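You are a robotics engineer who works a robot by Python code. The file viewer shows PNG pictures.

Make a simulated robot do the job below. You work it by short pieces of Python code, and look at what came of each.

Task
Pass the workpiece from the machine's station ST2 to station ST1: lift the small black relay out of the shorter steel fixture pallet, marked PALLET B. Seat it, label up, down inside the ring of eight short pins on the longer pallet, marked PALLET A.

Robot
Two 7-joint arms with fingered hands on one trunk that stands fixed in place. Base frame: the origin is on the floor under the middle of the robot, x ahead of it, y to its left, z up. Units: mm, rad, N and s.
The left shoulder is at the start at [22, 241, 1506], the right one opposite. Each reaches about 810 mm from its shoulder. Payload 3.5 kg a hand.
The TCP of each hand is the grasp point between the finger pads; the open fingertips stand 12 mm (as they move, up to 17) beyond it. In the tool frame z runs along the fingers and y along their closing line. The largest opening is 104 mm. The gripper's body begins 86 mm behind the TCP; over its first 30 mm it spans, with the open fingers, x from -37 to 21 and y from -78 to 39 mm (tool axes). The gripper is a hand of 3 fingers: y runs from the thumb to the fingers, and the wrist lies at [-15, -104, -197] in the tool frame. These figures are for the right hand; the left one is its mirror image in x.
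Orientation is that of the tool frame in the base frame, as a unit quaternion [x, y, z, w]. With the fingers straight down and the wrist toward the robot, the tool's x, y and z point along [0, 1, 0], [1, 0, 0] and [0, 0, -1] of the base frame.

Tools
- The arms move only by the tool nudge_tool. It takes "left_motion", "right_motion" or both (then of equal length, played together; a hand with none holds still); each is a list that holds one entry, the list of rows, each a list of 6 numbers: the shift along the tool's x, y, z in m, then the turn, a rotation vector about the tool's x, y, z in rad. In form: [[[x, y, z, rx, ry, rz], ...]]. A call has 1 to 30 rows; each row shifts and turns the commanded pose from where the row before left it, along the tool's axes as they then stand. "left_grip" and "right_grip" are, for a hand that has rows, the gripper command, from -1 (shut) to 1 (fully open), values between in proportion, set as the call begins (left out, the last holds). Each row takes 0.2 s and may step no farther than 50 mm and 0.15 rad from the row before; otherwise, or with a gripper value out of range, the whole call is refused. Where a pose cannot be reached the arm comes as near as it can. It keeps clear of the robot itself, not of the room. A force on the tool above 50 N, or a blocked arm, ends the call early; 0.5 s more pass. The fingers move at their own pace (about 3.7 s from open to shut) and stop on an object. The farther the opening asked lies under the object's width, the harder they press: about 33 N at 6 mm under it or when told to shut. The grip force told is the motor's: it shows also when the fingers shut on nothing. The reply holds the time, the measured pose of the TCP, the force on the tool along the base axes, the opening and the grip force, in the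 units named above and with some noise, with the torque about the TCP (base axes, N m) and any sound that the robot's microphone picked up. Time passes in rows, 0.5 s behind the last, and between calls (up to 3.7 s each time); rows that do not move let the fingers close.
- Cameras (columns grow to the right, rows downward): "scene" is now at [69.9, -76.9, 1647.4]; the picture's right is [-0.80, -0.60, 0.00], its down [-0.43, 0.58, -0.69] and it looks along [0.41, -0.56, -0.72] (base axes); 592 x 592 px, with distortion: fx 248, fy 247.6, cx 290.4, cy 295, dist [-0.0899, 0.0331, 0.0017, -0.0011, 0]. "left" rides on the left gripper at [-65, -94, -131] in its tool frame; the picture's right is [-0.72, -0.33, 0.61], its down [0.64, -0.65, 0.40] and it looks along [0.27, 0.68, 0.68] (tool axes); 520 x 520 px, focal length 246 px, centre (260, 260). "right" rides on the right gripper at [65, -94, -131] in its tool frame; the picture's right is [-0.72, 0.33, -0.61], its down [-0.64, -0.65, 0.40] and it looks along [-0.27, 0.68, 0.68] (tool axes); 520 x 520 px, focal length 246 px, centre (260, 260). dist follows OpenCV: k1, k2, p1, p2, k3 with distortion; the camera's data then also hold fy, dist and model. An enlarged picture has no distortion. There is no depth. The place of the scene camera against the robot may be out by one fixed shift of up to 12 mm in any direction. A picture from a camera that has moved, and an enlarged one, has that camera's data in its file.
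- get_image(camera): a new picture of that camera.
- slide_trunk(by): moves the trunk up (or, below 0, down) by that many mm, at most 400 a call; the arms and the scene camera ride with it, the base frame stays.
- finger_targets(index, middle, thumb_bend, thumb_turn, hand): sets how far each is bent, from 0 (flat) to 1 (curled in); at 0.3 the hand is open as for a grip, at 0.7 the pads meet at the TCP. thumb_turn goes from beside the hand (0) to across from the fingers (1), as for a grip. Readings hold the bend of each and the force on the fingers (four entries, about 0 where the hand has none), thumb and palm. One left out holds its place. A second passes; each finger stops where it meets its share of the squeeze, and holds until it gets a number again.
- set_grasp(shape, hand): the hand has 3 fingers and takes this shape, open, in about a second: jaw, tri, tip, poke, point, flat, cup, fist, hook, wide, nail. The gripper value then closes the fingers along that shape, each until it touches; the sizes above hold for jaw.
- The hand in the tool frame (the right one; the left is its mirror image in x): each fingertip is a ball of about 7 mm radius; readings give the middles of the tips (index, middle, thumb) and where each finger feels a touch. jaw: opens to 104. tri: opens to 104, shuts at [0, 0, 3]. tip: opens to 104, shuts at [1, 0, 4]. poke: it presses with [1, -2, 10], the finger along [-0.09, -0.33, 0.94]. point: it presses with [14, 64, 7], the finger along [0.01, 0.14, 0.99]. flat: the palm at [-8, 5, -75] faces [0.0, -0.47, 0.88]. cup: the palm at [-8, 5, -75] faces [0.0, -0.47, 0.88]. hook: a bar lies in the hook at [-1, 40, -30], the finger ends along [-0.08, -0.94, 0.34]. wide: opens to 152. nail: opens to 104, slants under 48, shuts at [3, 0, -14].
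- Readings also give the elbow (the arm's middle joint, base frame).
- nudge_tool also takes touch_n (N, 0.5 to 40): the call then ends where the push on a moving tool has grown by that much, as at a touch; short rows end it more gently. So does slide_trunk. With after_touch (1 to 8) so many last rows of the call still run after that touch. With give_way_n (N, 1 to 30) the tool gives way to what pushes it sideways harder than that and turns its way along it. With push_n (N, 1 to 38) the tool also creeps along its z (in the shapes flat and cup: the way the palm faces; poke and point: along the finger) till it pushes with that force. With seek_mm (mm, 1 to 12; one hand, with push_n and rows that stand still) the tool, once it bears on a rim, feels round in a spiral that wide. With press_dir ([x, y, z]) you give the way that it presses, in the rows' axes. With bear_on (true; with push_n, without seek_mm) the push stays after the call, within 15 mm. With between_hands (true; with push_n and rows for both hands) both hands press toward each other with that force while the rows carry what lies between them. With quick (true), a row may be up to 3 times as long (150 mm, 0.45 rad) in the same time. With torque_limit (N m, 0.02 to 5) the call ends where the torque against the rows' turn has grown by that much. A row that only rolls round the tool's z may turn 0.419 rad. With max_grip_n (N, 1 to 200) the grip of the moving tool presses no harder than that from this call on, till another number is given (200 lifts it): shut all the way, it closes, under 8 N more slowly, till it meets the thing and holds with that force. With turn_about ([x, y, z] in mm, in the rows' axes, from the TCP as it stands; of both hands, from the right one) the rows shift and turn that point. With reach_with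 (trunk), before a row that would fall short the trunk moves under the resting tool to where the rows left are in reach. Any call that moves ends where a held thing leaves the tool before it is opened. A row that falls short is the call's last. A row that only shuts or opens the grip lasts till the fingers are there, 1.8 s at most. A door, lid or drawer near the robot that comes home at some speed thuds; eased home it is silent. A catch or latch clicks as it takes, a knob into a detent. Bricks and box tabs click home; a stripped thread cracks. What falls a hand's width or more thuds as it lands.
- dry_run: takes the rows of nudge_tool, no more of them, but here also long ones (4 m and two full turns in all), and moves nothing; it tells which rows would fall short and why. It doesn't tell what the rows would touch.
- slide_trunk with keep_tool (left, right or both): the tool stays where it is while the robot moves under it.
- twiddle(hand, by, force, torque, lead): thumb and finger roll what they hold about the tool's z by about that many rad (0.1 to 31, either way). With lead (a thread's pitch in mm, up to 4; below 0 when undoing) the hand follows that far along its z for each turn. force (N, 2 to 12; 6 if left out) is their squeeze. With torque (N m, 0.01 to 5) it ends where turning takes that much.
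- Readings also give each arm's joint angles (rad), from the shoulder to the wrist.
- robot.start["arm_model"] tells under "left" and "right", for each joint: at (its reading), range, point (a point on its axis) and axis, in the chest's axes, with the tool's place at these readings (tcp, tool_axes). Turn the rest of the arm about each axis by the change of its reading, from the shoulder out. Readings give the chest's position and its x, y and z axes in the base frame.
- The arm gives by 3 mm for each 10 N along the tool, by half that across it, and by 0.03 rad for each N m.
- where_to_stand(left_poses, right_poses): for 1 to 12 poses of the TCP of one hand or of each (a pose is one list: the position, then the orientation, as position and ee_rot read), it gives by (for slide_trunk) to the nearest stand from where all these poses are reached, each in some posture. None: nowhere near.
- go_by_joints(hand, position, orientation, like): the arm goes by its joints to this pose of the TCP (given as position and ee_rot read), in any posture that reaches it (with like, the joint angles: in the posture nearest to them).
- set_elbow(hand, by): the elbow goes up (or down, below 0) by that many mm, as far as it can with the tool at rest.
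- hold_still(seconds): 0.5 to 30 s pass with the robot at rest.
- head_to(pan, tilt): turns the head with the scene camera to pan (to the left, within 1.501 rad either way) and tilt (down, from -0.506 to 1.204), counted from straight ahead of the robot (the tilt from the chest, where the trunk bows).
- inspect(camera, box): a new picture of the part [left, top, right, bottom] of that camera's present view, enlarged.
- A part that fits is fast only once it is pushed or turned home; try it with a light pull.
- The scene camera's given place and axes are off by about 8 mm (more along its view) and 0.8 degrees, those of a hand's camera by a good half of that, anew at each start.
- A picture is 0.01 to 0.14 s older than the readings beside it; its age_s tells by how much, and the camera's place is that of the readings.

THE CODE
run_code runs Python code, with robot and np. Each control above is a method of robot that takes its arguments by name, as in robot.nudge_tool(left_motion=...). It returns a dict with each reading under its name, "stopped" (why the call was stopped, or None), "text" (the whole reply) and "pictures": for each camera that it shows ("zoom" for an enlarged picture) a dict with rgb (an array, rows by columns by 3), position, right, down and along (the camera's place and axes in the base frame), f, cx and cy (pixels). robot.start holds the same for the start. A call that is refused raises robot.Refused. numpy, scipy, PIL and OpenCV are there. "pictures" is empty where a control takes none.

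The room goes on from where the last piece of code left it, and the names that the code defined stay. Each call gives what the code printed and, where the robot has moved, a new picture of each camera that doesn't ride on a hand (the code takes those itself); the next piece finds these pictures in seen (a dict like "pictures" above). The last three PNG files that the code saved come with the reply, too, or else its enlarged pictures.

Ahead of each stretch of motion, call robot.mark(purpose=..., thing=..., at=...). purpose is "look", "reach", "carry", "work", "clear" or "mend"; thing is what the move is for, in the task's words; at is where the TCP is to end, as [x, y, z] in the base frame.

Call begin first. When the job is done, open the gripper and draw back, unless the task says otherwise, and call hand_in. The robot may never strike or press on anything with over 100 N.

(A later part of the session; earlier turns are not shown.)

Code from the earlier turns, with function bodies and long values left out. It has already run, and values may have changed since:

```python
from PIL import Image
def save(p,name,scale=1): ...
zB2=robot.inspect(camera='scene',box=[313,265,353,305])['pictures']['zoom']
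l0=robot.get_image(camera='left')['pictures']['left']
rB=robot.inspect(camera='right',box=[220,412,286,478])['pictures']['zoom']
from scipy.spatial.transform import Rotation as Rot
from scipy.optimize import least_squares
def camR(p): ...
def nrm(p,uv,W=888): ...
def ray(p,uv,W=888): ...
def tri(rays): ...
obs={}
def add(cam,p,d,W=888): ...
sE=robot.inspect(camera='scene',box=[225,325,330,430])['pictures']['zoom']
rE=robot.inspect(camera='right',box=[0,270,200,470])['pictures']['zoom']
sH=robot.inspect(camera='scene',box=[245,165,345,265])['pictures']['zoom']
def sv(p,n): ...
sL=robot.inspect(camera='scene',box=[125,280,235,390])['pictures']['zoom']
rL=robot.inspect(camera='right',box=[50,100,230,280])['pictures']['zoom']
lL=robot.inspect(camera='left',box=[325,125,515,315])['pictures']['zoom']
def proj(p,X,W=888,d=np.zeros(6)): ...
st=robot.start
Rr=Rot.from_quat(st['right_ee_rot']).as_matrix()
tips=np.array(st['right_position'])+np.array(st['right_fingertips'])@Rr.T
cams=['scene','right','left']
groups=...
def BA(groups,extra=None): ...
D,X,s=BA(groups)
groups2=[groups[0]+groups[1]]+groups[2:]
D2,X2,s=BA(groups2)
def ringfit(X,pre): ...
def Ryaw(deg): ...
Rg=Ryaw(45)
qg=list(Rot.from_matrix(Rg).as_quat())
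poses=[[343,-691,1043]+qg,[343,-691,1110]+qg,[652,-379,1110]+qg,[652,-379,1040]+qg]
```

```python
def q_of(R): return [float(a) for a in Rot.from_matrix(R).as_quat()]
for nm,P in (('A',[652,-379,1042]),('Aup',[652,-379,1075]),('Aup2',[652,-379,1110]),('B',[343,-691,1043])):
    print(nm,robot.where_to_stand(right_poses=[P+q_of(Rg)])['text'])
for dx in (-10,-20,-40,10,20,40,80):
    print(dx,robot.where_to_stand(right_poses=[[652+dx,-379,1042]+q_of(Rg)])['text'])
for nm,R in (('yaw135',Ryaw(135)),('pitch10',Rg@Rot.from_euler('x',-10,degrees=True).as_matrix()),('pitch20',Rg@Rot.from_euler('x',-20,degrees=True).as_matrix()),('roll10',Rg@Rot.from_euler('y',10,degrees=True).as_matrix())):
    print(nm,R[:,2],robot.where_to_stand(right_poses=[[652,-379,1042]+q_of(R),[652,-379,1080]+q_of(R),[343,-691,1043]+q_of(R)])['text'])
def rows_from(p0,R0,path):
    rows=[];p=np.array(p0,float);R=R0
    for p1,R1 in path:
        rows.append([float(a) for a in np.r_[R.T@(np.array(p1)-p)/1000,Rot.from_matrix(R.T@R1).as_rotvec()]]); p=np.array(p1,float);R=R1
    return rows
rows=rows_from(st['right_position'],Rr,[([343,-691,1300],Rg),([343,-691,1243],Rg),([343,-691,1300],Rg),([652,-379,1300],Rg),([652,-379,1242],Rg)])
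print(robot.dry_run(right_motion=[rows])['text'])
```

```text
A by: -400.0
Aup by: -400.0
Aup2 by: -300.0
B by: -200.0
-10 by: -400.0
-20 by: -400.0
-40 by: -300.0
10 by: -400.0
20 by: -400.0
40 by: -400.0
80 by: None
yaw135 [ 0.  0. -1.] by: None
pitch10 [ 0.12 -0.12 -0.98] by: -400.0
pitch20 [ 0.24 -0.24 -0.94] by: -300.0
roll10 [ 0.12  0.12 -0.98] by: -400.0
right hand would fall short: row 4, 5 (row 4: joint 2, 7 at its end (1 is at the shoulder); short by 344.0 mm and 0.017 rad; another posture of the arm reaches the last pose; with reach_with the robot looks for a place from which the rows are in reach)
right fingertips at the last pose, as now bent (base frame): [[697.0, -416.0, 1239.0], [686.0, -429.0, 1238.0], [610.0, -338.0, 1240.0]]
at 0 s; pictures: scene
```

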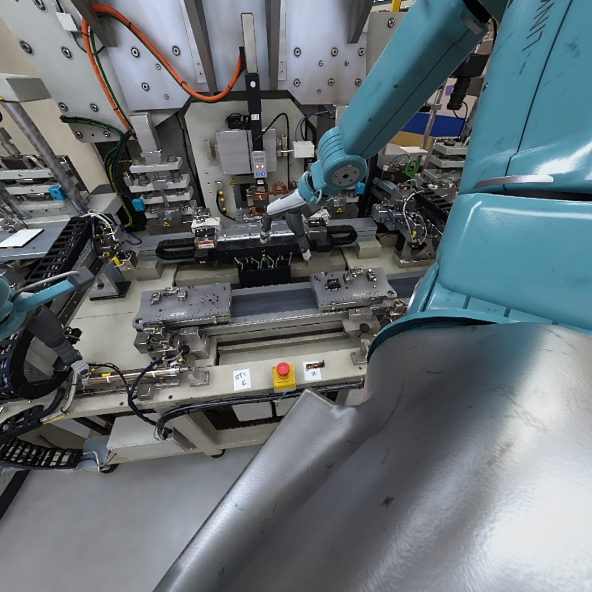

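```python
AM=st['arm_model']
def fk(q,hand='right'):
    m=AM[hand]; R=np.eye(3); t=np.zeros(3); pts=[]
    for i in range(7):
        p=np.array(m['point'][i]); a=np.array(m['axis'][i]); a=a/np.linalg.norm(a)
        pts.append(R@p+t)
        Ri=Rot.from_rotvec(a*(q[i]-m['at'][i])).as_matrix()
        t=R@(p-Ri@p)+t; R=R@Ri
    return R@np.array(m['tcp'])+t, R@np.array(m['tool_axes']).T, np.array(pts)
C0=np.array(st['chest position']); CR=np.array(st['chest axes']).T
q0=np.array(AM['right']['at']); p,R,pts=fk(q0); print(C0+CR@p,CR@R,C0+pts@CR.T,sep='\n')
rng=np.array(AM['right']['range'])
def ik(P,R,C,qref,w=1.0,CR=CR,hand='right',qs=None):
    def res(q):
        p,Rt,_=fk(q,hand); return np.r_[C+CR@p-P,300*Rot.from_matrix(R.T@CR@Rt).as_rotvec(),w*(q-qref)]
    s=least_squares(res,np.clip(qref if qs is None else qs,rng[:,0]+.02,rng[:,1]-.02),bounds=(rng[:,0]+.01,rng[:,1]-.01))
    return s.x,np.linalg.norm(s.fun[:6])
PA=np.array([652.1,-379.4,1042]);PB=np.array([342.5,-691,1042])
for dz in (-100,-150,-200,-250,-300):
    C=C0+[0,0,dz]
    for P in (PB,PA):
        w=P+Rg@np.array([-15,-104,-197]); print(dz,P,'dist',np.linalg.norm(w-(C+[20,-240.5,0])))
        for qr in ([1,.8,0,.8,0,0,0],[1,.8,-.8,.8,1.5,-1,0],[1,.8,-.8,.8,-1,1,1],[1,.8,-1,.8,2,1,-1]):
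            q,e=ik(P,Rg,C,np.array(qr,float)); print('   ',q,round(e,1),C+CR@fk(q)[2][3])
```

```text
[ 359.32 -439.43 1328.73]
[[-0.  1. -0.]
 [ 1.  0.  0.]
 [ 0. -0. -1.]]
[[  22.83 -173.8  1505.89]
 [  22.85 -240.8  1505.89]
 [  33.77 -290.59 1580.63]
 [  81.69 -419.98 1743.07]
 [ 147.96 -445.07 1681.91]
 [ 254.91 -454.65 1526.01]
 [ 287.97 -454.64 1482.03]]
-100 [ 342.5 -691.  1042. ] dist 483.064114579583
    [ 0.08  0.65  0.72  1.39  0.4  -1.23  0.07] 0.0 [  60.37 -438.83 1179.62]
    [ 0.62  1.6  -1.25  1.39  1.02 -0.49  1.09] 0.0 [  41.7  -543.05 1395.33]
    [ 0.59  1.6  -1.21  1.39  1.02 -0.49  1.09] 0.0 [  41.84 -543.05 1395.57]
    [ 0.71  1.6  -1.33  1.39  1.02 -0.49  1.09] 0.1 [  41.35 -543.05 1394.83]
-100 [ 652.1 -379.4 1042. ] dist 575.1589112943811
    [ 1.02  0.16 -0.08  0.54 -0.3  -1.07  0.81] 0.0 [ 291.4  -285.79 1272.91]
    [ 1.19  0.37 -1.2   0.54  0.61 -1.03  1.14] 0.0 [ 295.77 -325.72 1305.23]
    [ 1.03  0.19 -0.21  0.54 -0.19 -1.08  0.85] 0.0 [ 290.97 -292.2  1274.37]
    [ 1.02  0.16 -0.09  0.54  2.85  1.07 -2.33] 0.0 [ 291.21 -286.4  1272.74]
-150 [ 342.5 -691.  1042. ] dist 468.13559872600644
    [ 0.15  0.66  0.78  1.48  0.36 -1.4   0.03] 0.0 [  76.15 -442.   1135.67]
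    [ 0.76  1.69 -1.27  1.48  1.12 -0.59  0.98] 0.0 [  23.86 -543.6  1367.39]
    [-0.63  2.11 -0.55  1.48  0.55 -0.09  2.18] 0.0 [ 126.11 -507.88 1455.04]
    [ 0.77  1.69 -1.27  1.48  1.12 -0.59  0.98] 0.0 [  23.74 -543.61 1367.18]
-150 [ 652.1 -379.4 1042. ] dist 562.6791032563211
    [ 1.01  0.16 -0.05  0.73 -0.29 -1.24  0.73] 0.0 [ 289.78 -287.91 1220.4 ]
    [ 1.22  0.46 -1.14  0.73  0.58 -1.19  1.14] 0.0 [ 291.38 -350.66 1268.45]
    [ 1.02  0.23 -0.23  0.73 -0.14 -1.26  0.8 ] 0.0 [ 288.51 -302.08 1223.61]
    [ 1.01  0.16 -0.05  0.73  2.85  1.25 -2.41] 0.0 [ 289.67 -287.93 1220.21]
-200 [ 342.5 -691.  1042. ] dist 458.2040362050039
    [ 0.25  0.69  0.81  1.53  0.32 -1.55 -0.01] 0.0 [  95.44 -449.03 1098.06]
    [-0.05  0.92  0.68  1.53  0.62 -1.4   0.29] 0.0 [  35.39 -492.27 1137.29]
    [-0.53  2.25 -0.69  1.53  0.4   0.    2.41] 0.0 [ 130.79 -487.31 1445.2 ]
    [-0.53  2.25 -0.69  1.53  2.85 -0.   -0.04] 0.0 [ 130.62 -487.4  1445.17]
-200 [ 652.1 -379.4 1042. ] dist 554.4436610164623
    [ 1.05  0.17 -0.04  0.83 -0.28 -1.37  0.68] 0.0 [ 294.97 -289.55 1181.79]
    [ 1.28  0.5  -1.11  0.83  0.6  -1.3   1.11] 0.0 [ 291.62 -362.75 1237.21]
    [ 1.06  0.24 -0.22  0.83 -0.12 -1.39  0.76] 0.0 [ 293.08 -306.59 1185.58]
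    [ 1.05  0.16 -0.03  0.83  2.85  1.37 -2.47] 0.0 [ 295.01 -288.54 1181.49]
-250 [ 342.5 -691.  1042. ] dist 453.59777203438347
    [ 0.36  0.74  0.8   1.56  0.29 -1.69 -0.03] 0.0 [ 115.02 -459.44 1067.42]
    [ 0.05  0.97  0.7   1.56  0.62 -1.54  0.26] 0.0 [  51.51 -499.45 1100.65]
    [-0.44  2.36 -0.78  1.56  0.27  0.1   2.59] 0.0 [ 128.29 -466.85 1427.96]
    [-0.39  2.32 -0.76  1.56  2.77 -0.1   0.04] 0.0 [ 115.98 -474.21 1425.21]
-250 [ 652.1 -379.4 1042. ] dist 550.6430542931943
    [ 1.12  0.17 -0.05  0.87 -0.27 -1.48  0.64] 0.0 [ 302.95 -290.98 1151.71]
    [ 1.36  0.52 -1.11  0.87  0.63 -1.4   1.08] 0.0 [ 294.09 -367.81 1209.82]
    [ 1.13  0.24 -0.21  0.87 -0.13 -1.49  0.71] 0.0 [ 300.84 -306.99 1155.06]
    [ 1.12  0.16 -0.03  0.87  2.85  1.48 -2.51] 0.0 [ 303.13 -289.15 1151.33]
-300 [ 342.5 -691.  1042. ] dist 454.4787550530349
    [ 0.8   1.84 -0.91  1.55  1.36 -0.95  0.7 ] 0.0 [  -6.18 -537.63 1259.49]
    [ 0.17  1.03  0.69  1.55  0.63 -1.66  0.24] 0.0 [  67.32 -509.12 1072.3 ]
    [-0.36  2.45 -0.83  1.55  0.12  0.21  2.76] 0.0 [ 119.43 -448.84 1403.92]
    [-0.25  2.38 -0.78  1.55  2.62 -0.23  0.15] 0.0 [  94.99 -464.26 1397.43]
-300 [ 652.1 -379.4 1042. ] dist 551.3689991660193
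    [ 1.22  0.18 -0.06  0.86 -0.27 -1.56  0.6 ] 0.0 [ 311.47 -291.92 1129.03]
    [ 1.46  0.52 -1.11  0.86  0.67 -1.47  1.03] 0.0 [ 297.6  -367.06 1185.89]
    [ 1.23  0.23 -0.18  0.86 -0.15 -1.57  0.66] 0.0 [ 309.63 -304.28 1131.35]
    [ 1.22  0.17 -0.04  0.87  2.85  1.56 -2.55] 0.0 [ 311.76 -289.62 1128.59]
at 0 s; pictures: none, as the robot has not moved
```

```python
for z in (1400,1300,1242,1200,1170,1140,1120):
    print(z,[robot.where_to_stand(right_poses=[[x,-379,z]+q_of(Rg)])['text'] for x in (560,600,630,652,670)])
```

```text
1400 ['by: 0.0', 'by: 100.0', 'by: 100.0', 'by: 100.0', 'by: None']
1300 ['by: 0.0', 'by: 0.0', 'by: 0.0', 'by: 0.0', 'by: None']
1242 ['by: 0.0', 'by: -100.0', 'by: -100.0', 'by: -100.0', 'by: None']
1200 ['by: -100.0', 'by: -200.0', 'by: -200.0', 'by: -200.0', 'by: None']
1170 ['by: -100.0', 'by: -200.0', 'by: -200.0', 'by: -200.0', 'by: -200.0']
1140 ['by: -100.0', 'by: -300.0', 'by: -300.0', 'by: -300.0', 'by: -300.0']
1120 ['by: -100.0', 'by: -300.0', 'by: -300.0', 'by: -300.0', 'by: -300.0']
at 0 s; pictures: scene
```

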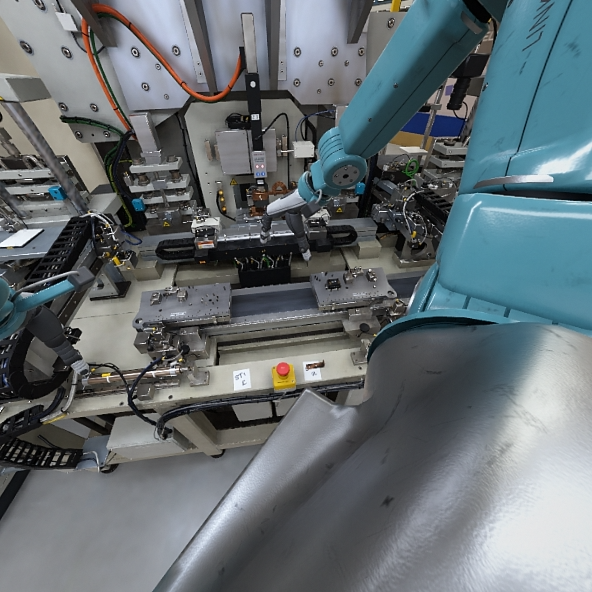

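```python
sU=robot.inspect(camera='scene',box=[60,0,340,280])['pictures']['zoom']
rU=robot.inspect(camera='right',box=[260,0,520,260])['pictures']['zoom']
sR=robot.inspect(camera='scene',box=[290,40,550,300])['pictures']['zoom']
sv(sU,'a.png');sv(rU,'b.png');sv(sR,'c.png')
print(proj(l0,np.array([[471,-29,1100],[540,-29,1100],[540,-29,1000]]),520))
Ph=np.array([342.5,-691,1320])
def ikq(P,R,C,qref,j,val):
    qr=np.array(qref,float); qr[j]=val; w=np.full(7,.01); w[j]=100
    return ik(P,R,C,qr,w)
qr=np.array([0.25,0.69,0.81,1.53,0.32,-1.55,0])
for v in np.arange(.3,1.7,.15):
    q,e=ikq(Ph,Rg,C0,qr,4,v); qr=q
    path=np.array([C0+CR@fk(q0+(q-q0)*t)[0] for t in np.linspace(0,1,21)])
    dvec=(Ph-path[0])/np.linalg.norm(Ph-path[0])
    print(q,round(e,1),C0+CR@fk(q)[2][3],'dev',np.linalg.norm(np.cross(path-path[0],dvec),axis=1).max().round(),'z',path[:,2].min().round(),path[:,2].max().round(),path[10])
```

```text
[[367.96 355.86]
 [339.38 313.98]
 [361.3  328.17]]
[ 0.42  0.79  0.77  1.56  0.3  -1.75 -0.03] 0.0 [ 121.51 -468.51 1332.  ] dev 225.0 z 1320.0 1507.0 [ 495.46 -545.25 1484.12]
[ 0.29  0.88  0.73  1.56  0.45 -1.7   0.1 ] 0.0 [  92.87 -485.62 1341.63] dev 198.0 z 1320.0 1474.0 [ 491.6  -533.96 1451.72]
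[ 0.14  0.98  0.7   1.56  0.6  -1.62  0.23] 0.0 [  64.62 -502.28 1358.57] dev 174.0 z 1320.0 1442.0 [ 486.75 -521.26 1421.65]
[-0.05  1.1   0.7   1.56  0.75 -1.52  0.35] 0.0 [  37.97 -517.73 1383.82] dev 153.0 z 1320.0 1411.0 [ 482.1  -505.56 1392.83]
[-0.32  1.22  0.78  1.56  0.9  -1.4   0.47] 0.0 [  14.91 -530.73 1418.16] dev 136.0 z 1320.0 1379.0 [ 479.42 -482.28 1362.65]
[-0.79  1.33  1.04  1.56  1.05 -1.24  0.58] 0.0 [  -1.65 -539.52 1461.34] dev 129.0 z 1308.0 1337.0 [ 480.53 -437.67 1323.08]
[-1.14  1.37  1.29  1.54  1.14 -1.16  0.61] 3.3 [  -4.92 -541.78 1484.52] dev 132.0 z 1292.0 1329.0 [ 482.21 -404.4  1298.19]
[-1.14  1.38  1.29  1.51  1.17 -1.15  0.58] 9.5 [  -2.42 -542.09 1485.73] dev 134.0 z 1294.0 1329.0 [ 485.23 -408.28 1300.59]
[-1.14  1.39  1.29  1.48  1.2  -1.15  0.54] 15.9 [   0.32 -542.39 1486.99] dev 137.0 z 1296.0 1329.0 [ 488.34 -412.52 1302.93]
[-1.14  1.4   1.29  1.44  1.24 -1.14  0.51] 22.5 [   3.39 -542.68 1488.33] dev 140.0 z 1298.0 1329.0 [ 491.59 -417.27 1305.26]
at 0 s; pictures: a.png, b.png, c.png
```

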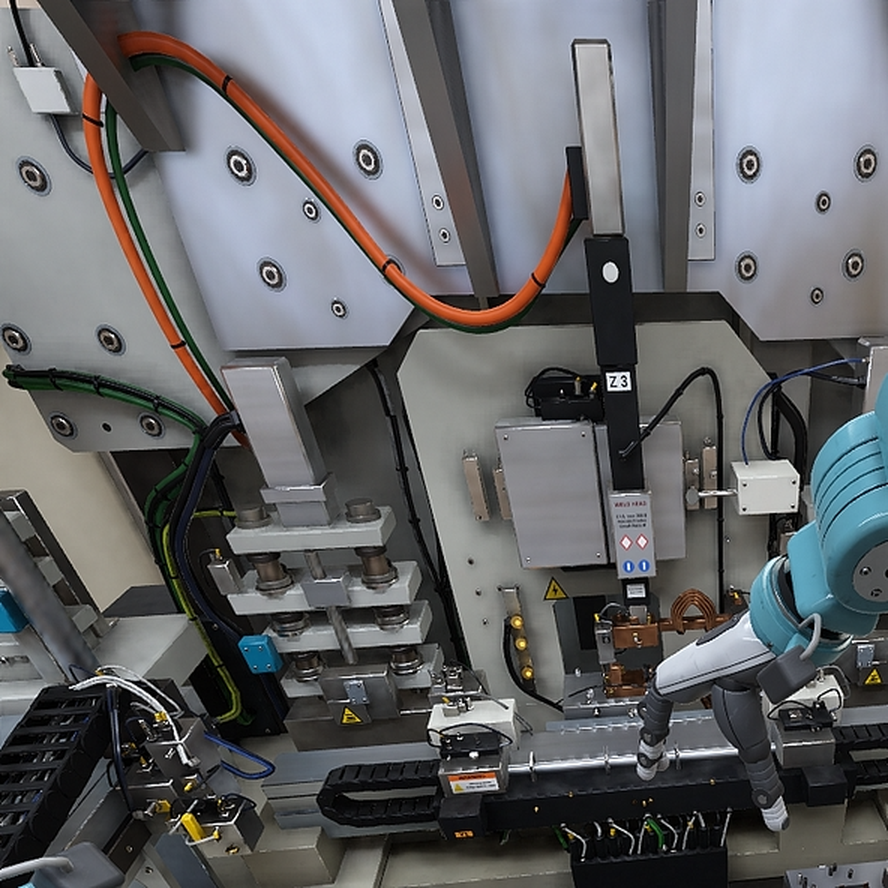

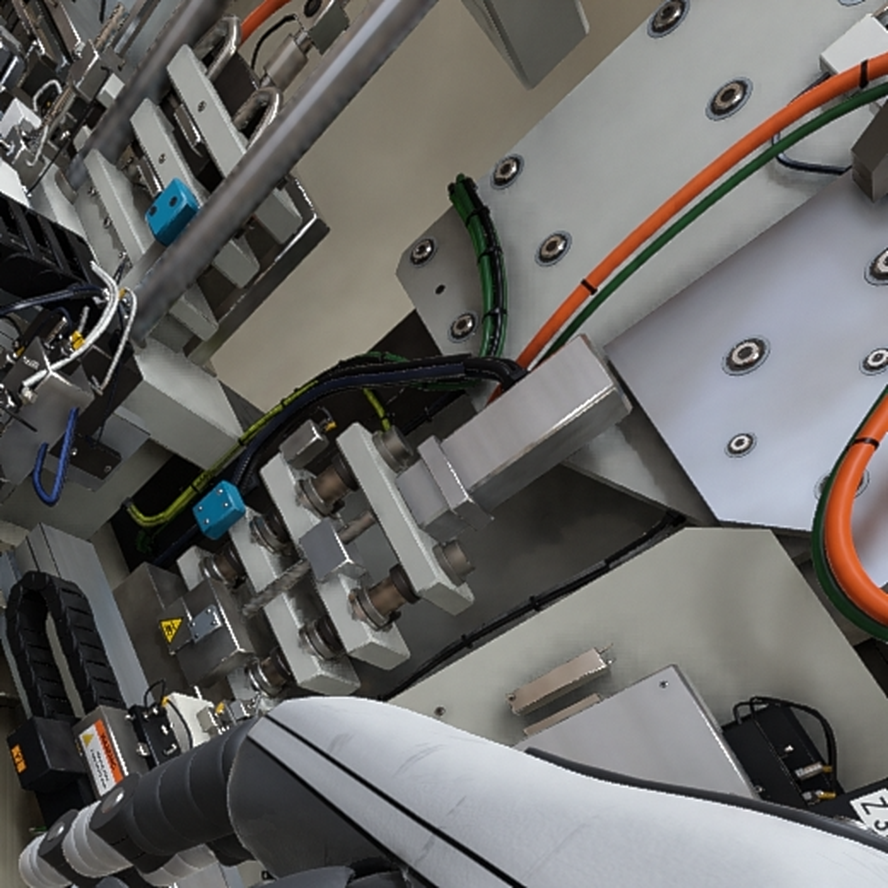

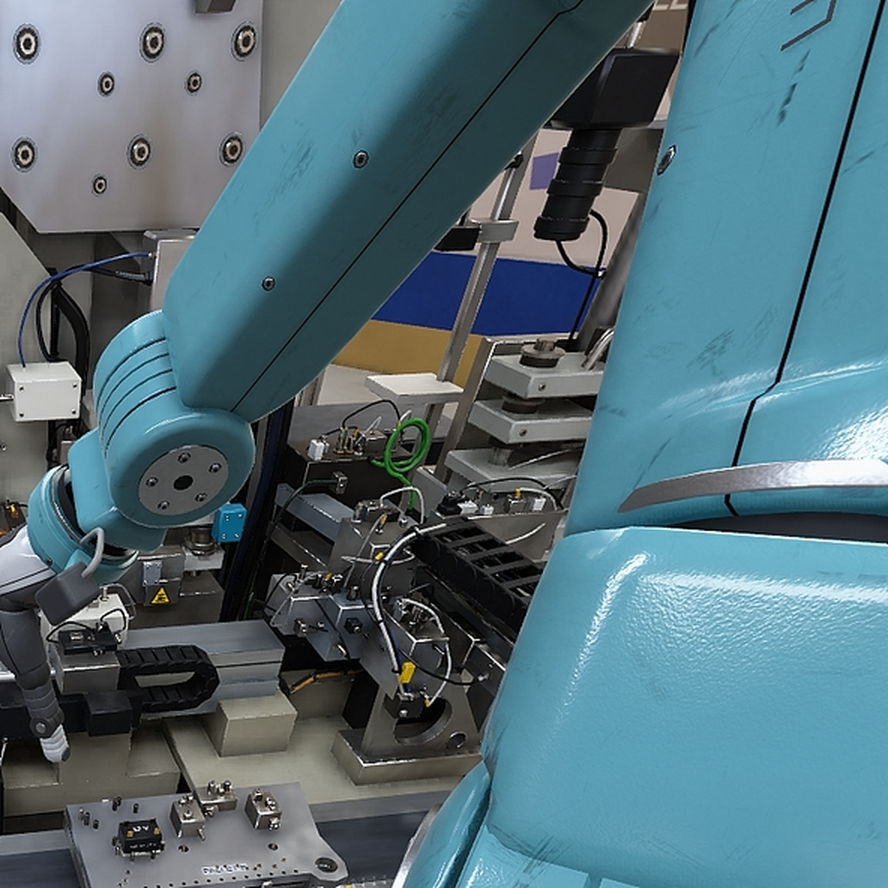

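```python
D=D2;X=X2
def rayc(c,p,uv,W=888):
    d=D[c];R0=camR(p); R=R0@Rot.from_rotvec(d[3:]).as_matrix(); o=np.array(p['position'])+R0@d[:3]
    v=R@nrm(p,uv,W); return o,v/np.linalg.norm(v)
ex=Rg[:,0];ey=Rg[:,1]
for nm,a,b in (('Z3',(619,381),(880,810)),('bolt',(271,274),(745,356)),('Y1',(463,834),(17,756)),('tie',(390,267),(866,441)),('warn',(472,782),(100,756))):
    P,e=tri([rayc('scene',sU,a),rayc('right',rU,b)]); print(nm,P,'u,v',(P@ex).round(),(P@ey).round(),np.array(e))
print('relay u,v',PB@ex,PB@ey,'ring',PA@ex,PA@ey)
cB=np.array([342.05,-690.75,1018.5])
def loc(P,c=cB): return np.array([(P-c)@ex,(P-c)@ey,P[2]-c[2]])
for nm,a,b in (('top near left',(350,438),(403,329)),('top far left',(309,327),(562,222)),('top near right',(605,412),(490,703)),('flange near left top',(334,546),(290,308)),('flange bottom',(333,568),(271,308)),('block top near left',(742,318),(672,872)),('block top far left',(682,183),(858,716))):
    P,e=tri([rayc('scene',zB2,a),rayc('right',rB,b)]); print(nm,loc(P),np.array(e))
for k in groups[-1]+groups[1]+['Bk1','Bk2']: print(k,loc(X[k]))
import cv2
def boxedges(hx,hy,z0,z1):
    c=[(hx,hy),(-hx,hy),(-hx,-hy),(hx,-hy)];E=[]
    for i in range(4):
        a,b=c[i],c[(i+1)%4]; E+=[((*a,z0),(*b,z0)),((*a,z1),(*b,z1)),((*a,z0),(*a,z1))]
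    return np.array(E,float)
Lw=np.array([ex,ey,[0,0,1]])
def overlay(p,c,Es,name,W=888):
    im=np.array(Image.fromarray(p['rgb']).resize((W,W),Image.LANCZOS)); im=(255*(im/255)**.7).astype(np.uint8)
    for E,col in Es:
        for e in E:
            uv=proj(p,e,W,D[c]); cv2.line(im,tuple(int(a*16) for a in uv[0]),tuple(int(a*16) for a in uv[1]),col,1,cv2.LINE_AA,4)
    Image.fromarray(im).save(name)
Es=[(cB+boxedges(21,14.5,4,29)@Lw,(0,255,0)),(cB+boxedges(22,16,0,4)@Lw,(255,0,0))]
overlay(zB2,'scene',Es,'a.png');overlay(rB,'right',Es,'b.png')
```

```text
Z3 [ 882.58 -924.32 1466.52] u,v -30.0 1278.0 [1.24 1.24]
bolt [1357.1  -767.75 1561.56] u,v 417.0 1502.0 [0.25 0.25]
Y1 [ 874.92 -515.64  997.5 ] u,v 254.0 983.0 [0.68 0.68]
tie [1130.34 -798.39 1573.29] u,v 235.0 1364.0 [1.13 1.13]
warn [ 907.92 -572.86 1040.08] u,v 237.0 1047.0 [0. 0.]
relay u,v -246.42671324351176 730.7948583562969 ring 192.82801922957162 729.3806447939237
top near left [ 21.67 -13.91  29.93] [0.34 0.34]
top far left [20.94 15.7  27.08] [0.16 0.16]
top near right [-19.87 -13.46  29.26] [0.27 0.27]
flange near left top [ 22.36 -14.71   6.48] [0.04 0.04]
flange bottom [ 21.65 -13.9    0.57] [0.01 0.01]
block top near left [-50.44  10.02  24.48] [0.37 0.37]
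block top far left [-51.02  45.42  23.56] [0.29 0.29]
T1a [18.34 -8.7  35.65]
T1b [12.38 -8.84 35.64]
T2a [-12.45  -8.37  35.59]
T2b [-18.37  -8.59  35.61]
T3a [18.25  8.55 35.58]
T3b [12.35  8.57 35.55]
T4a [-12.29   8.84  35.55]
T4b [-18.24   8.56  35.59]
B4 [-25.62  -7.14  12.32]
B5 [-11.79 -18.84  12.3 ]
B6 [ 12.79 -18.9   12.31]
B7 [26.5  -7.39 12.3 ]
B8 [26.58  8.93 12.23]
Bk1 [-12.07  59.97  11.9 ]
Bk2 [12.35 66.41 17.67]
at 0 s; pictures: a.png, b.png
```

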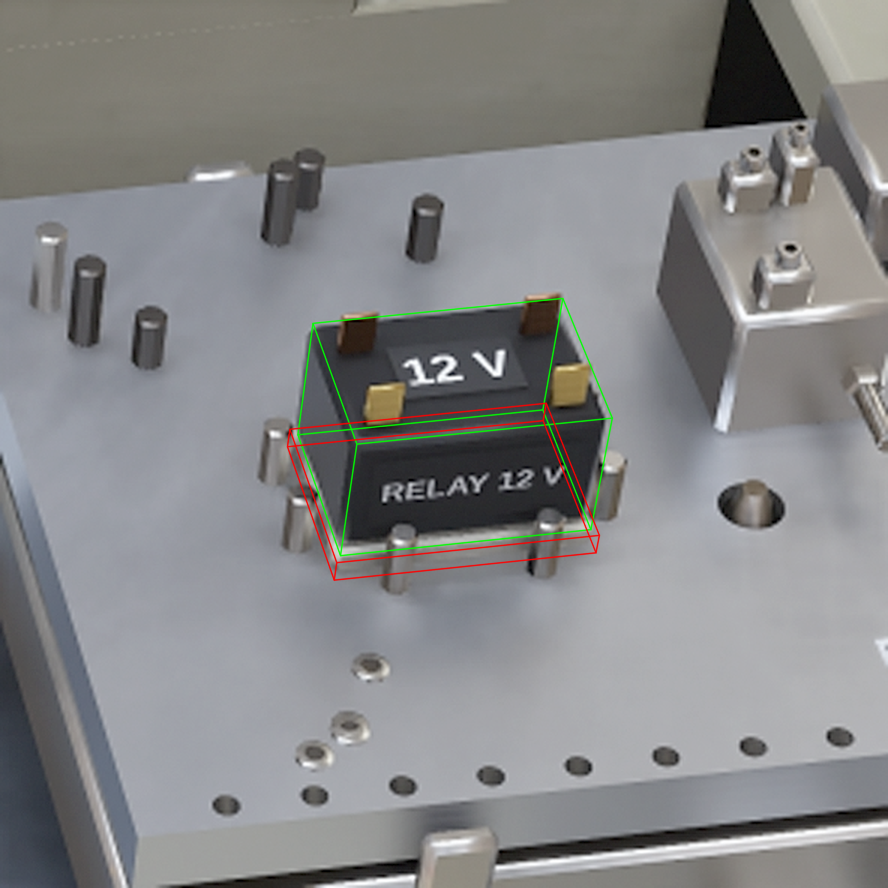

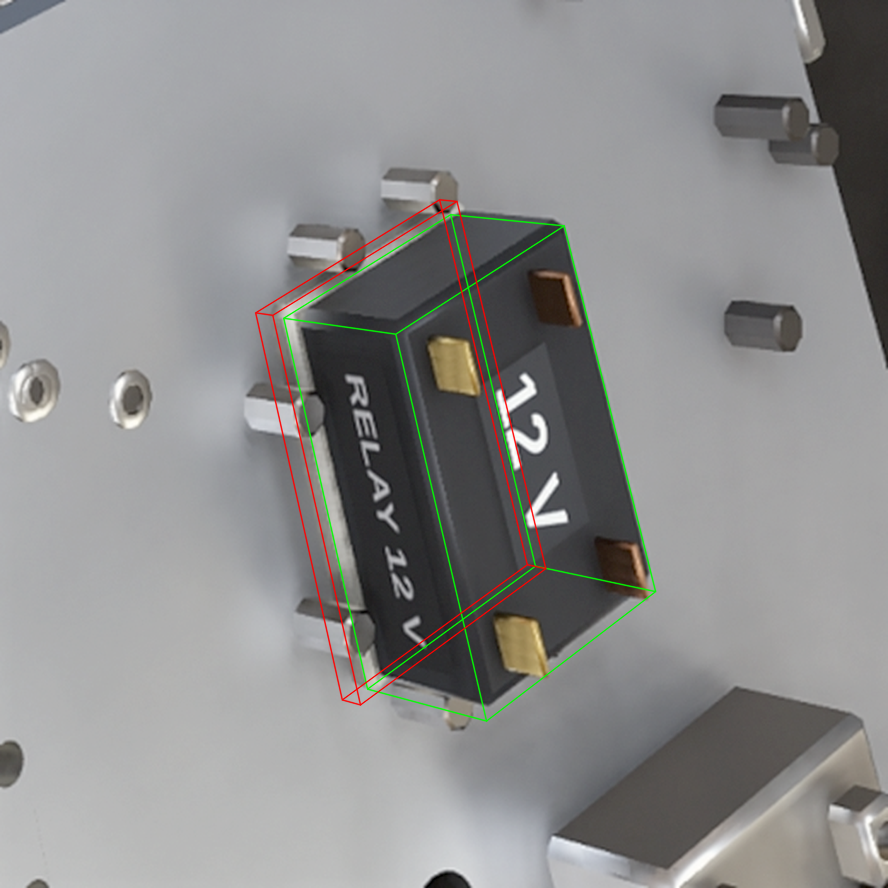

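```python
C=C0+[0,0,-200]
for qs in ([0.29,0.88,0.73,1.56,0.45,-1.7,0.1],[0.14,0.98,0.7,1.56,0.6,-1.62,0.23],[-0.05,1.1,0.7,1.56,0.75,-1.52,0.35],[-0.32,1.22,0.78,1.56,0.9,-1.4,0.47]):
    q=np.array(qs); print('start',q)
    way=[PB+[0,0,78],PB,PB+[0,0,55],(PA+PB)/2+[0,0,55],PA+[0,0,55],PA]
    for a,b in zip(way[:-1],way[1:]):
        for t in np.linspace(0,1,8)[1:]:
            q,e=ik(a+(b-a)*t,Rg,C,q)
        print('   ',q,round(e,1),C+CR@fk(q)[2][3])
```

```text
start [ 0.29  0.88  0.73  1.56  0.45 -1.7   0.1 ]
    [ 0.18  0.75  0.77  1.53  0.4  -1.52  0.07] 0.0 [  78.8  -460.25 1104.56]
    [ 0.25  0.84  0.75  1.56  0.43 -1.65  0.09] 0.0 [  88.74 -478.   1129.21]
    [ 0.66  0.61  0.16  1.56  0.14 -1.73  0.45] 0.0 [ 193.5  -417.98 1128.95]
    [ 1.14  0.24 -0.19  0.87 -0.14 -1.5   0.7 ] 0.0 [ 301.85 -305.66 1207.01]
    [ 1.06  0.23 -0.19  0.83 -0.15 -1.39  0.74] 0.0 [ 293.34 -303.88 1184.72]
start [ 0.14  0.98  0.7   1.56  0.6  -1.62  0.23]
    [ 0.05  0.85  0.71  1.53  0.53 -1.46  0.2 ] 0.0 [  52.27 -479.23 1121.21]
    [ 0.11  0.94  0.71  1.56  0.58 -1.58  0.22] 0.0 [  60.81 -495.48 1146.15]
    [ 0.64  0.74  0.03  1.56  0.29 -1.7   0.58] 0.0 [ 178.19 -444.57 1144.12]
    [ 1.16  0.29 -0.33  0.87 -0.01 -1.51  0.76] 0.0 [ 300.09 -319.18 1211.96]
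    [ 1.08  0.29 -0.34  0.83 -0.02 -1.39  0.81] 0.0 [ 292.15 -316.77 1189.56]
start [-0.05  1.1   0.7   1.56  0.75 -1.52  0.35]
    [-0.11  0.96  0.66  1.53  0.67 -1.36  0.34] 0.0 [  27.34 -498.83 1147.07]
    [-0.07  1.05  0.7   1.56  0.72 -1.48  0.35] 0.0 [  34.43 -512.27 1171.77]
    [ 0.65  0.87 -0.12  1.56  0.44 -1.65  0.71] 0.0 [ 164.3  -469.07 1165.51]
    [ 1.18  0.35 -0.48  0.87  0.12 -1.5   0.83] 0.0 [ 298.51 -331.59 1218.76]
    [ 1.1   0.34 -0.48  0.83  0.11 -1.39  0.87] 0.0 [ 291.32 -328.61 1196.17]
start [-0.32  1.22  0.78  1.56  0.9  -1.4   0.47]
    [-0.34  1.12  0.65  1.53  0.83 -1.22  0.49] 0.0 [   5.13 -519.36 1187.94]
    [-0.33  1.18  0.74  1.56  0.88 -1.35  0.48] 0.0 [  11.35 -527.39 1208.13]
    [-0.81  2.06  0.45  1.56  1.25 -0.91  1.36] 0.0 [ 152.39 -500.59 1392.78]
    [-1.14  2.56  0.7   1.19  1.45 -0.93  1.48] 36.4 [ 270.4  -392.11 1393.35]
    [-1.14  2.56  0.57  1.29  1.39 -0.79  1.63] 55.8 [ 269.76 -394.73 1390.52]
at 0 s; pictures: none, as the robot has not moved
```

```python
def show(r,keys=('stopped','t','right_position','right_ee_rot','right_wrist_force','right_moment','right_gripper_width','right_grip_force','right_finger forces','right_fingertips','right_joint angles','right_elbow','left_position','chest position','chest axes')):
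    for k in keys: print(k,r.get(k))
robot.mark(purpose='reach',thing='small black relay in PALLET B',at=[342,-691,1310])
r=robot.go_by_joints(hand='right',position=[342,-691,1310],orientation=q_of(Rg),like=[0.13,0.96,0.7,1.56,0.59,-1.6,0.23])
print(r['text'])
r1=robot.get_image(camera='right')['pictures']['right']; sv(r1,'a.png')
```

```text
t: 3.4
left_position: [470.8, -29.5, 1328.1]
left_ee_rot: [0.707, 0.708, 0.0, 0.0]
left_wrist_force: [0.4, -0.3, 0.3]
left_moment: [0.0, -0.02, -0.01]
left_gripper_width: 103.5
left_grip_force: 0.0
left_shape: jaw
left_bend: [0.3, 0.3, 0.3, 0.97]
left_finger forces: [0.0, 0.0, 0.1, 0.0, 0.0, 0.1]
left_fingertips: [[-7.1, 58.6, 2.4], [11.2, 59.0, 4.4], [0.4, -58.9, 1.6]]
left_joint angles: [1.309, 0.106, -1.204, 1.682, 0.665, -1.801, 1.286]
left_elbow: [315.5, 245.5, 1436.4]
right_position: [341.5, -690.6, 1310.0]
right_ee_rot: [0.924, 0.382, 0.001, 0.001]
right_wrist_force: [0.1, 0.4, -0.7]
right_moment: [0.05, 0.0, -0.01]
right_gripper_width: 103.6
right_grip_force: 0.0
right_shape: jaw
right_bend: [0.3, 0.3, 0.3, 0.97]
right_finger forces: [0.0, 0.0, 0.0, 0.1, 0.1, 0.0]
right_fingertips: [[6.2, 58.0, 3.0], [-11.3, 58.7, 4.8], [-0.3, -59.2, 2.0]]
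right_joint angles: [0.129, 0.953, 0.712, 1.564, 0.579, -1.606, 0.218]
right_elbow: [63.1, -494.7, 1349.2]
trunk travel left (down, up): [-600.0, 154.0]
chest position: [2.7, -0.2, 1506.2]
chest axes: [[1.0, 0.0, -0.0054], [0.0, 1.0, -0.0001], [0.0054, 0.0001, 1.0]]
head pan, tilt: [-0.93, 0.805]
at 3 s; pictures: scene, a.png
```

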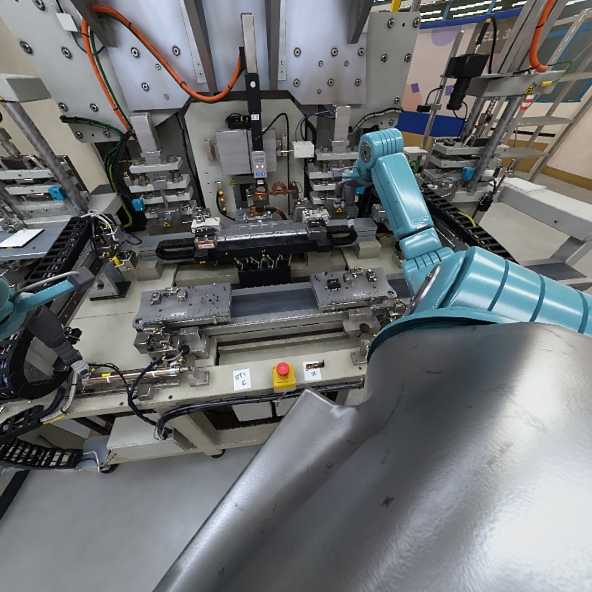

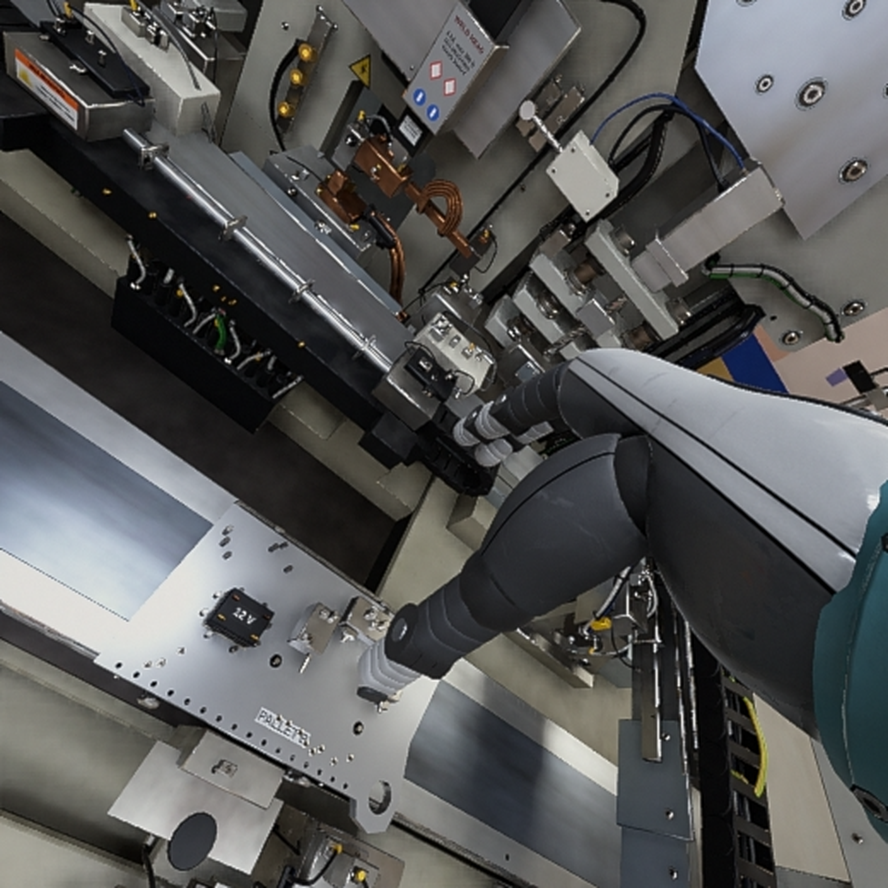

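```python
st1=r
rB1=robot.inspect(camera='right',box=[80,300,180,400])['pictures']['zoom']; sv(rB1,'a.png')
up=np.array([0,0,200.])
rows=rows_from(r['right_position'],Rg,[(PB+up,Rg),(PB+up+[0,0,50],Rg),((PA+PB)/2+up+[0,0,50],Rg),(PA+up+[0,0,50],Rg),(PA+up+[4,0,-4],Rg)])
print(robot.dry_run(right_motion=[rows])['text'])
```

```text
every row is in reach
right fingertips at the last pose, as now bent (base frame): [[702.0, -417.0, 1235.0], [690.0, -429.0, 1234.0], [615.0, -338.0, 1236.0]]
at 3 s; pictures: scene, a.png
```

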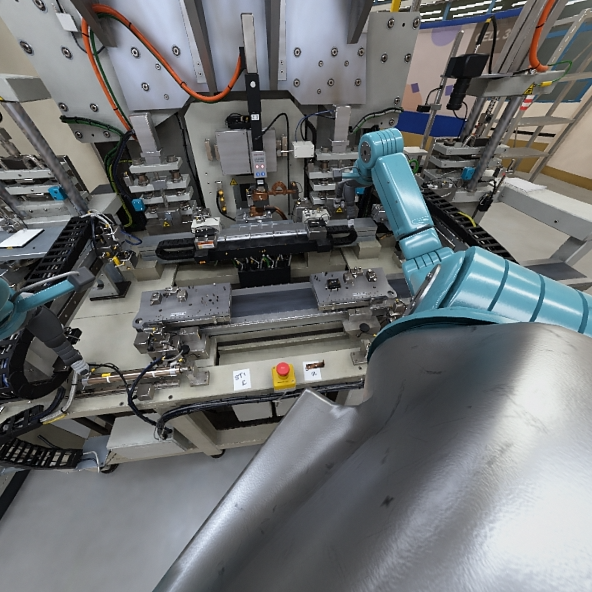

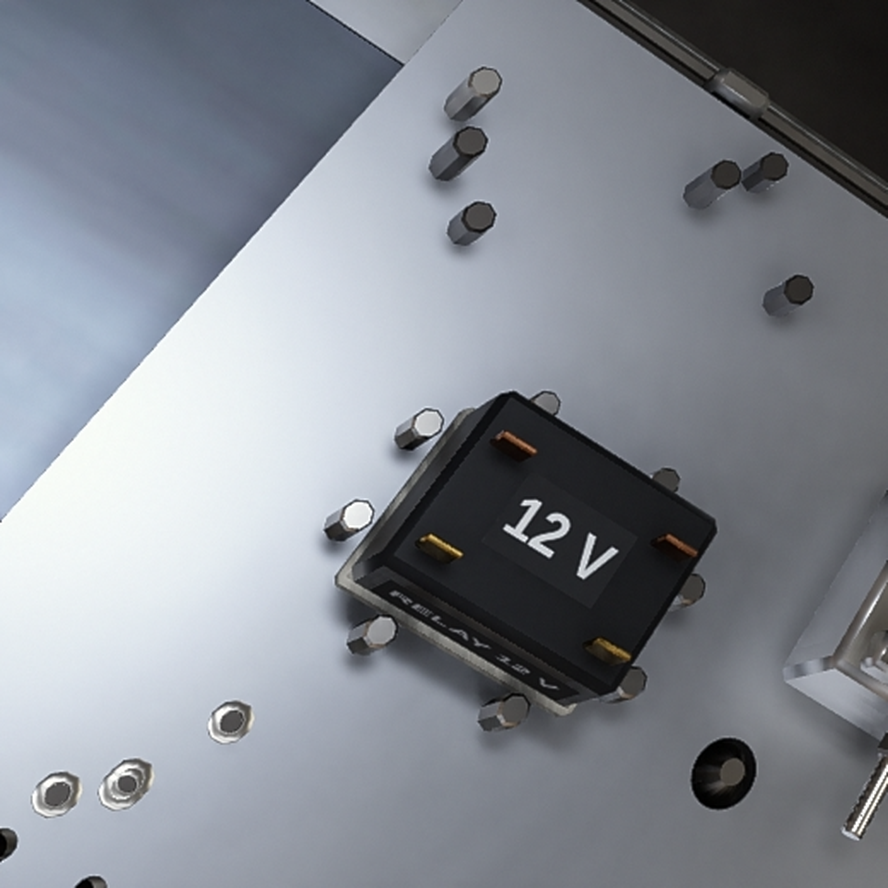

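```python
add('right',rB1,dict(T1a=(429,536),T1b=(463,555),T2a=(598,638),T2b=(630,657),T3a=(504,432),T3b=(537,452),T4a=(666,534),T4b=(697,554),B8=(427,424),B7=(357,516),B6=(379,631),B5=(513,710),B4=(631,682),B3=(690,588),B1=(545,405),B2=(665,482),Bs1=(231,721),Bs2=(126,783),Bk1=(799,290),Bk2=(726,175),Bk3=(773,167)))
for c,p,uv,W,k in [(*o,k) for k in obs for o in obs[k] if o[1] is rB1 and k in X]: print(k,proj(p,X[k],W,D[c])-uv)
robot.mark(purpose='reach',thing='small black relay in PALLET B',at=[342,-691,1110])
r=robot.slide_trunk(by=-200); show(r); st2=r
r2=robot.get_image(camera='right')['pictures']['right']; sv(r2,'a.png')
def zoomat(cam,P,half):
    p=robot.get_image(camera=cam)['pictures'][cam]; W=p['rgb'].shape[1]
    uv=proj(p,P,W,D[cam])
    if cam=='scene':
        n=(uv-[p['cx'],p['cy']])/p['f']; r2_=n@n; uv=n*(1-.0899*r2_+.0331*r2_**2)*p['f']+[p['cx'],p['cy']]
    c=np.clip(np.round(uv),half,W-half)
    return robot.inspect(camera=cam,box=[int(c[0]-half),int(c[1]-half),int(c[0]+half),int(c[1]+half)])['pictures']['zoom']
rB2=zoomat('right',cB+[0,0,20],85); sv(rB2,'b.png')
sB2=zoomat('scene',cB+[0,0,20],24); sv(sB2,'c.png')
```

```text
T1a [ 22.38 -51.38]
T1b [ 21.02 -48.75]
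T2a [ 23.11 -50.08]
T2b [ 21.69 -48.05]
T3a [ 22.1  -46.52]
T3b [ 20.58 -46.25]
T4a [ 20.92 -46.83]
T4b [ 19.2  -45.74]
B8 [ 17.26 -43.42]
B7 [ 17.73 -45.09]
B6 [ 19.66 -46.92]
B5 [ 18.13 -46.15]
B4 [ 17.09 -43.68]
Bs1 [ 21.94 -48.61]
Bs2 [ 23.69 -50.18]
Bk1 [ 11.88 -37.03]
Bk2 [  8.07 -33.89]
Bk3 [ 13.74 -34.84]
stopped None
t 6.4
right_position [340.9, -689.6, 1110.3]
right_ee_rot [0.924, 0.382, 0.001, 0.002]
right_wrist_force [0.8, 1.1, -0.3]
right_moment [-0.01, 0.0, 0.0]
right_gripper_width 103.6
right_grip_force 0.1
right_finger forces [0.1, 0.0, 0.0, 0.0, 0.0, 0.0]
right_fingertips [[6.2, 58.0, 3.0], [-11.3, 58.7, 4.8], [-0.3, -59.2, 2.0]]
right_joint angles [0.195, 0.892, 0.805, 1.616, 0.524, -1.672, 0.136]
right_elbow [86.4, -487.7, 1137.1]
left_position [470.7, -30.5, 1130.2]
chest position [22.0, 1.2, 1306.7]
chest axes [[0.9982, 0.0, -0.0605], [0.0, 1.0, -0.0001], [0.0605, 0.0001, 0.9982]]
at 6 s; pictures: scene, a.png, b.png, c.png
```

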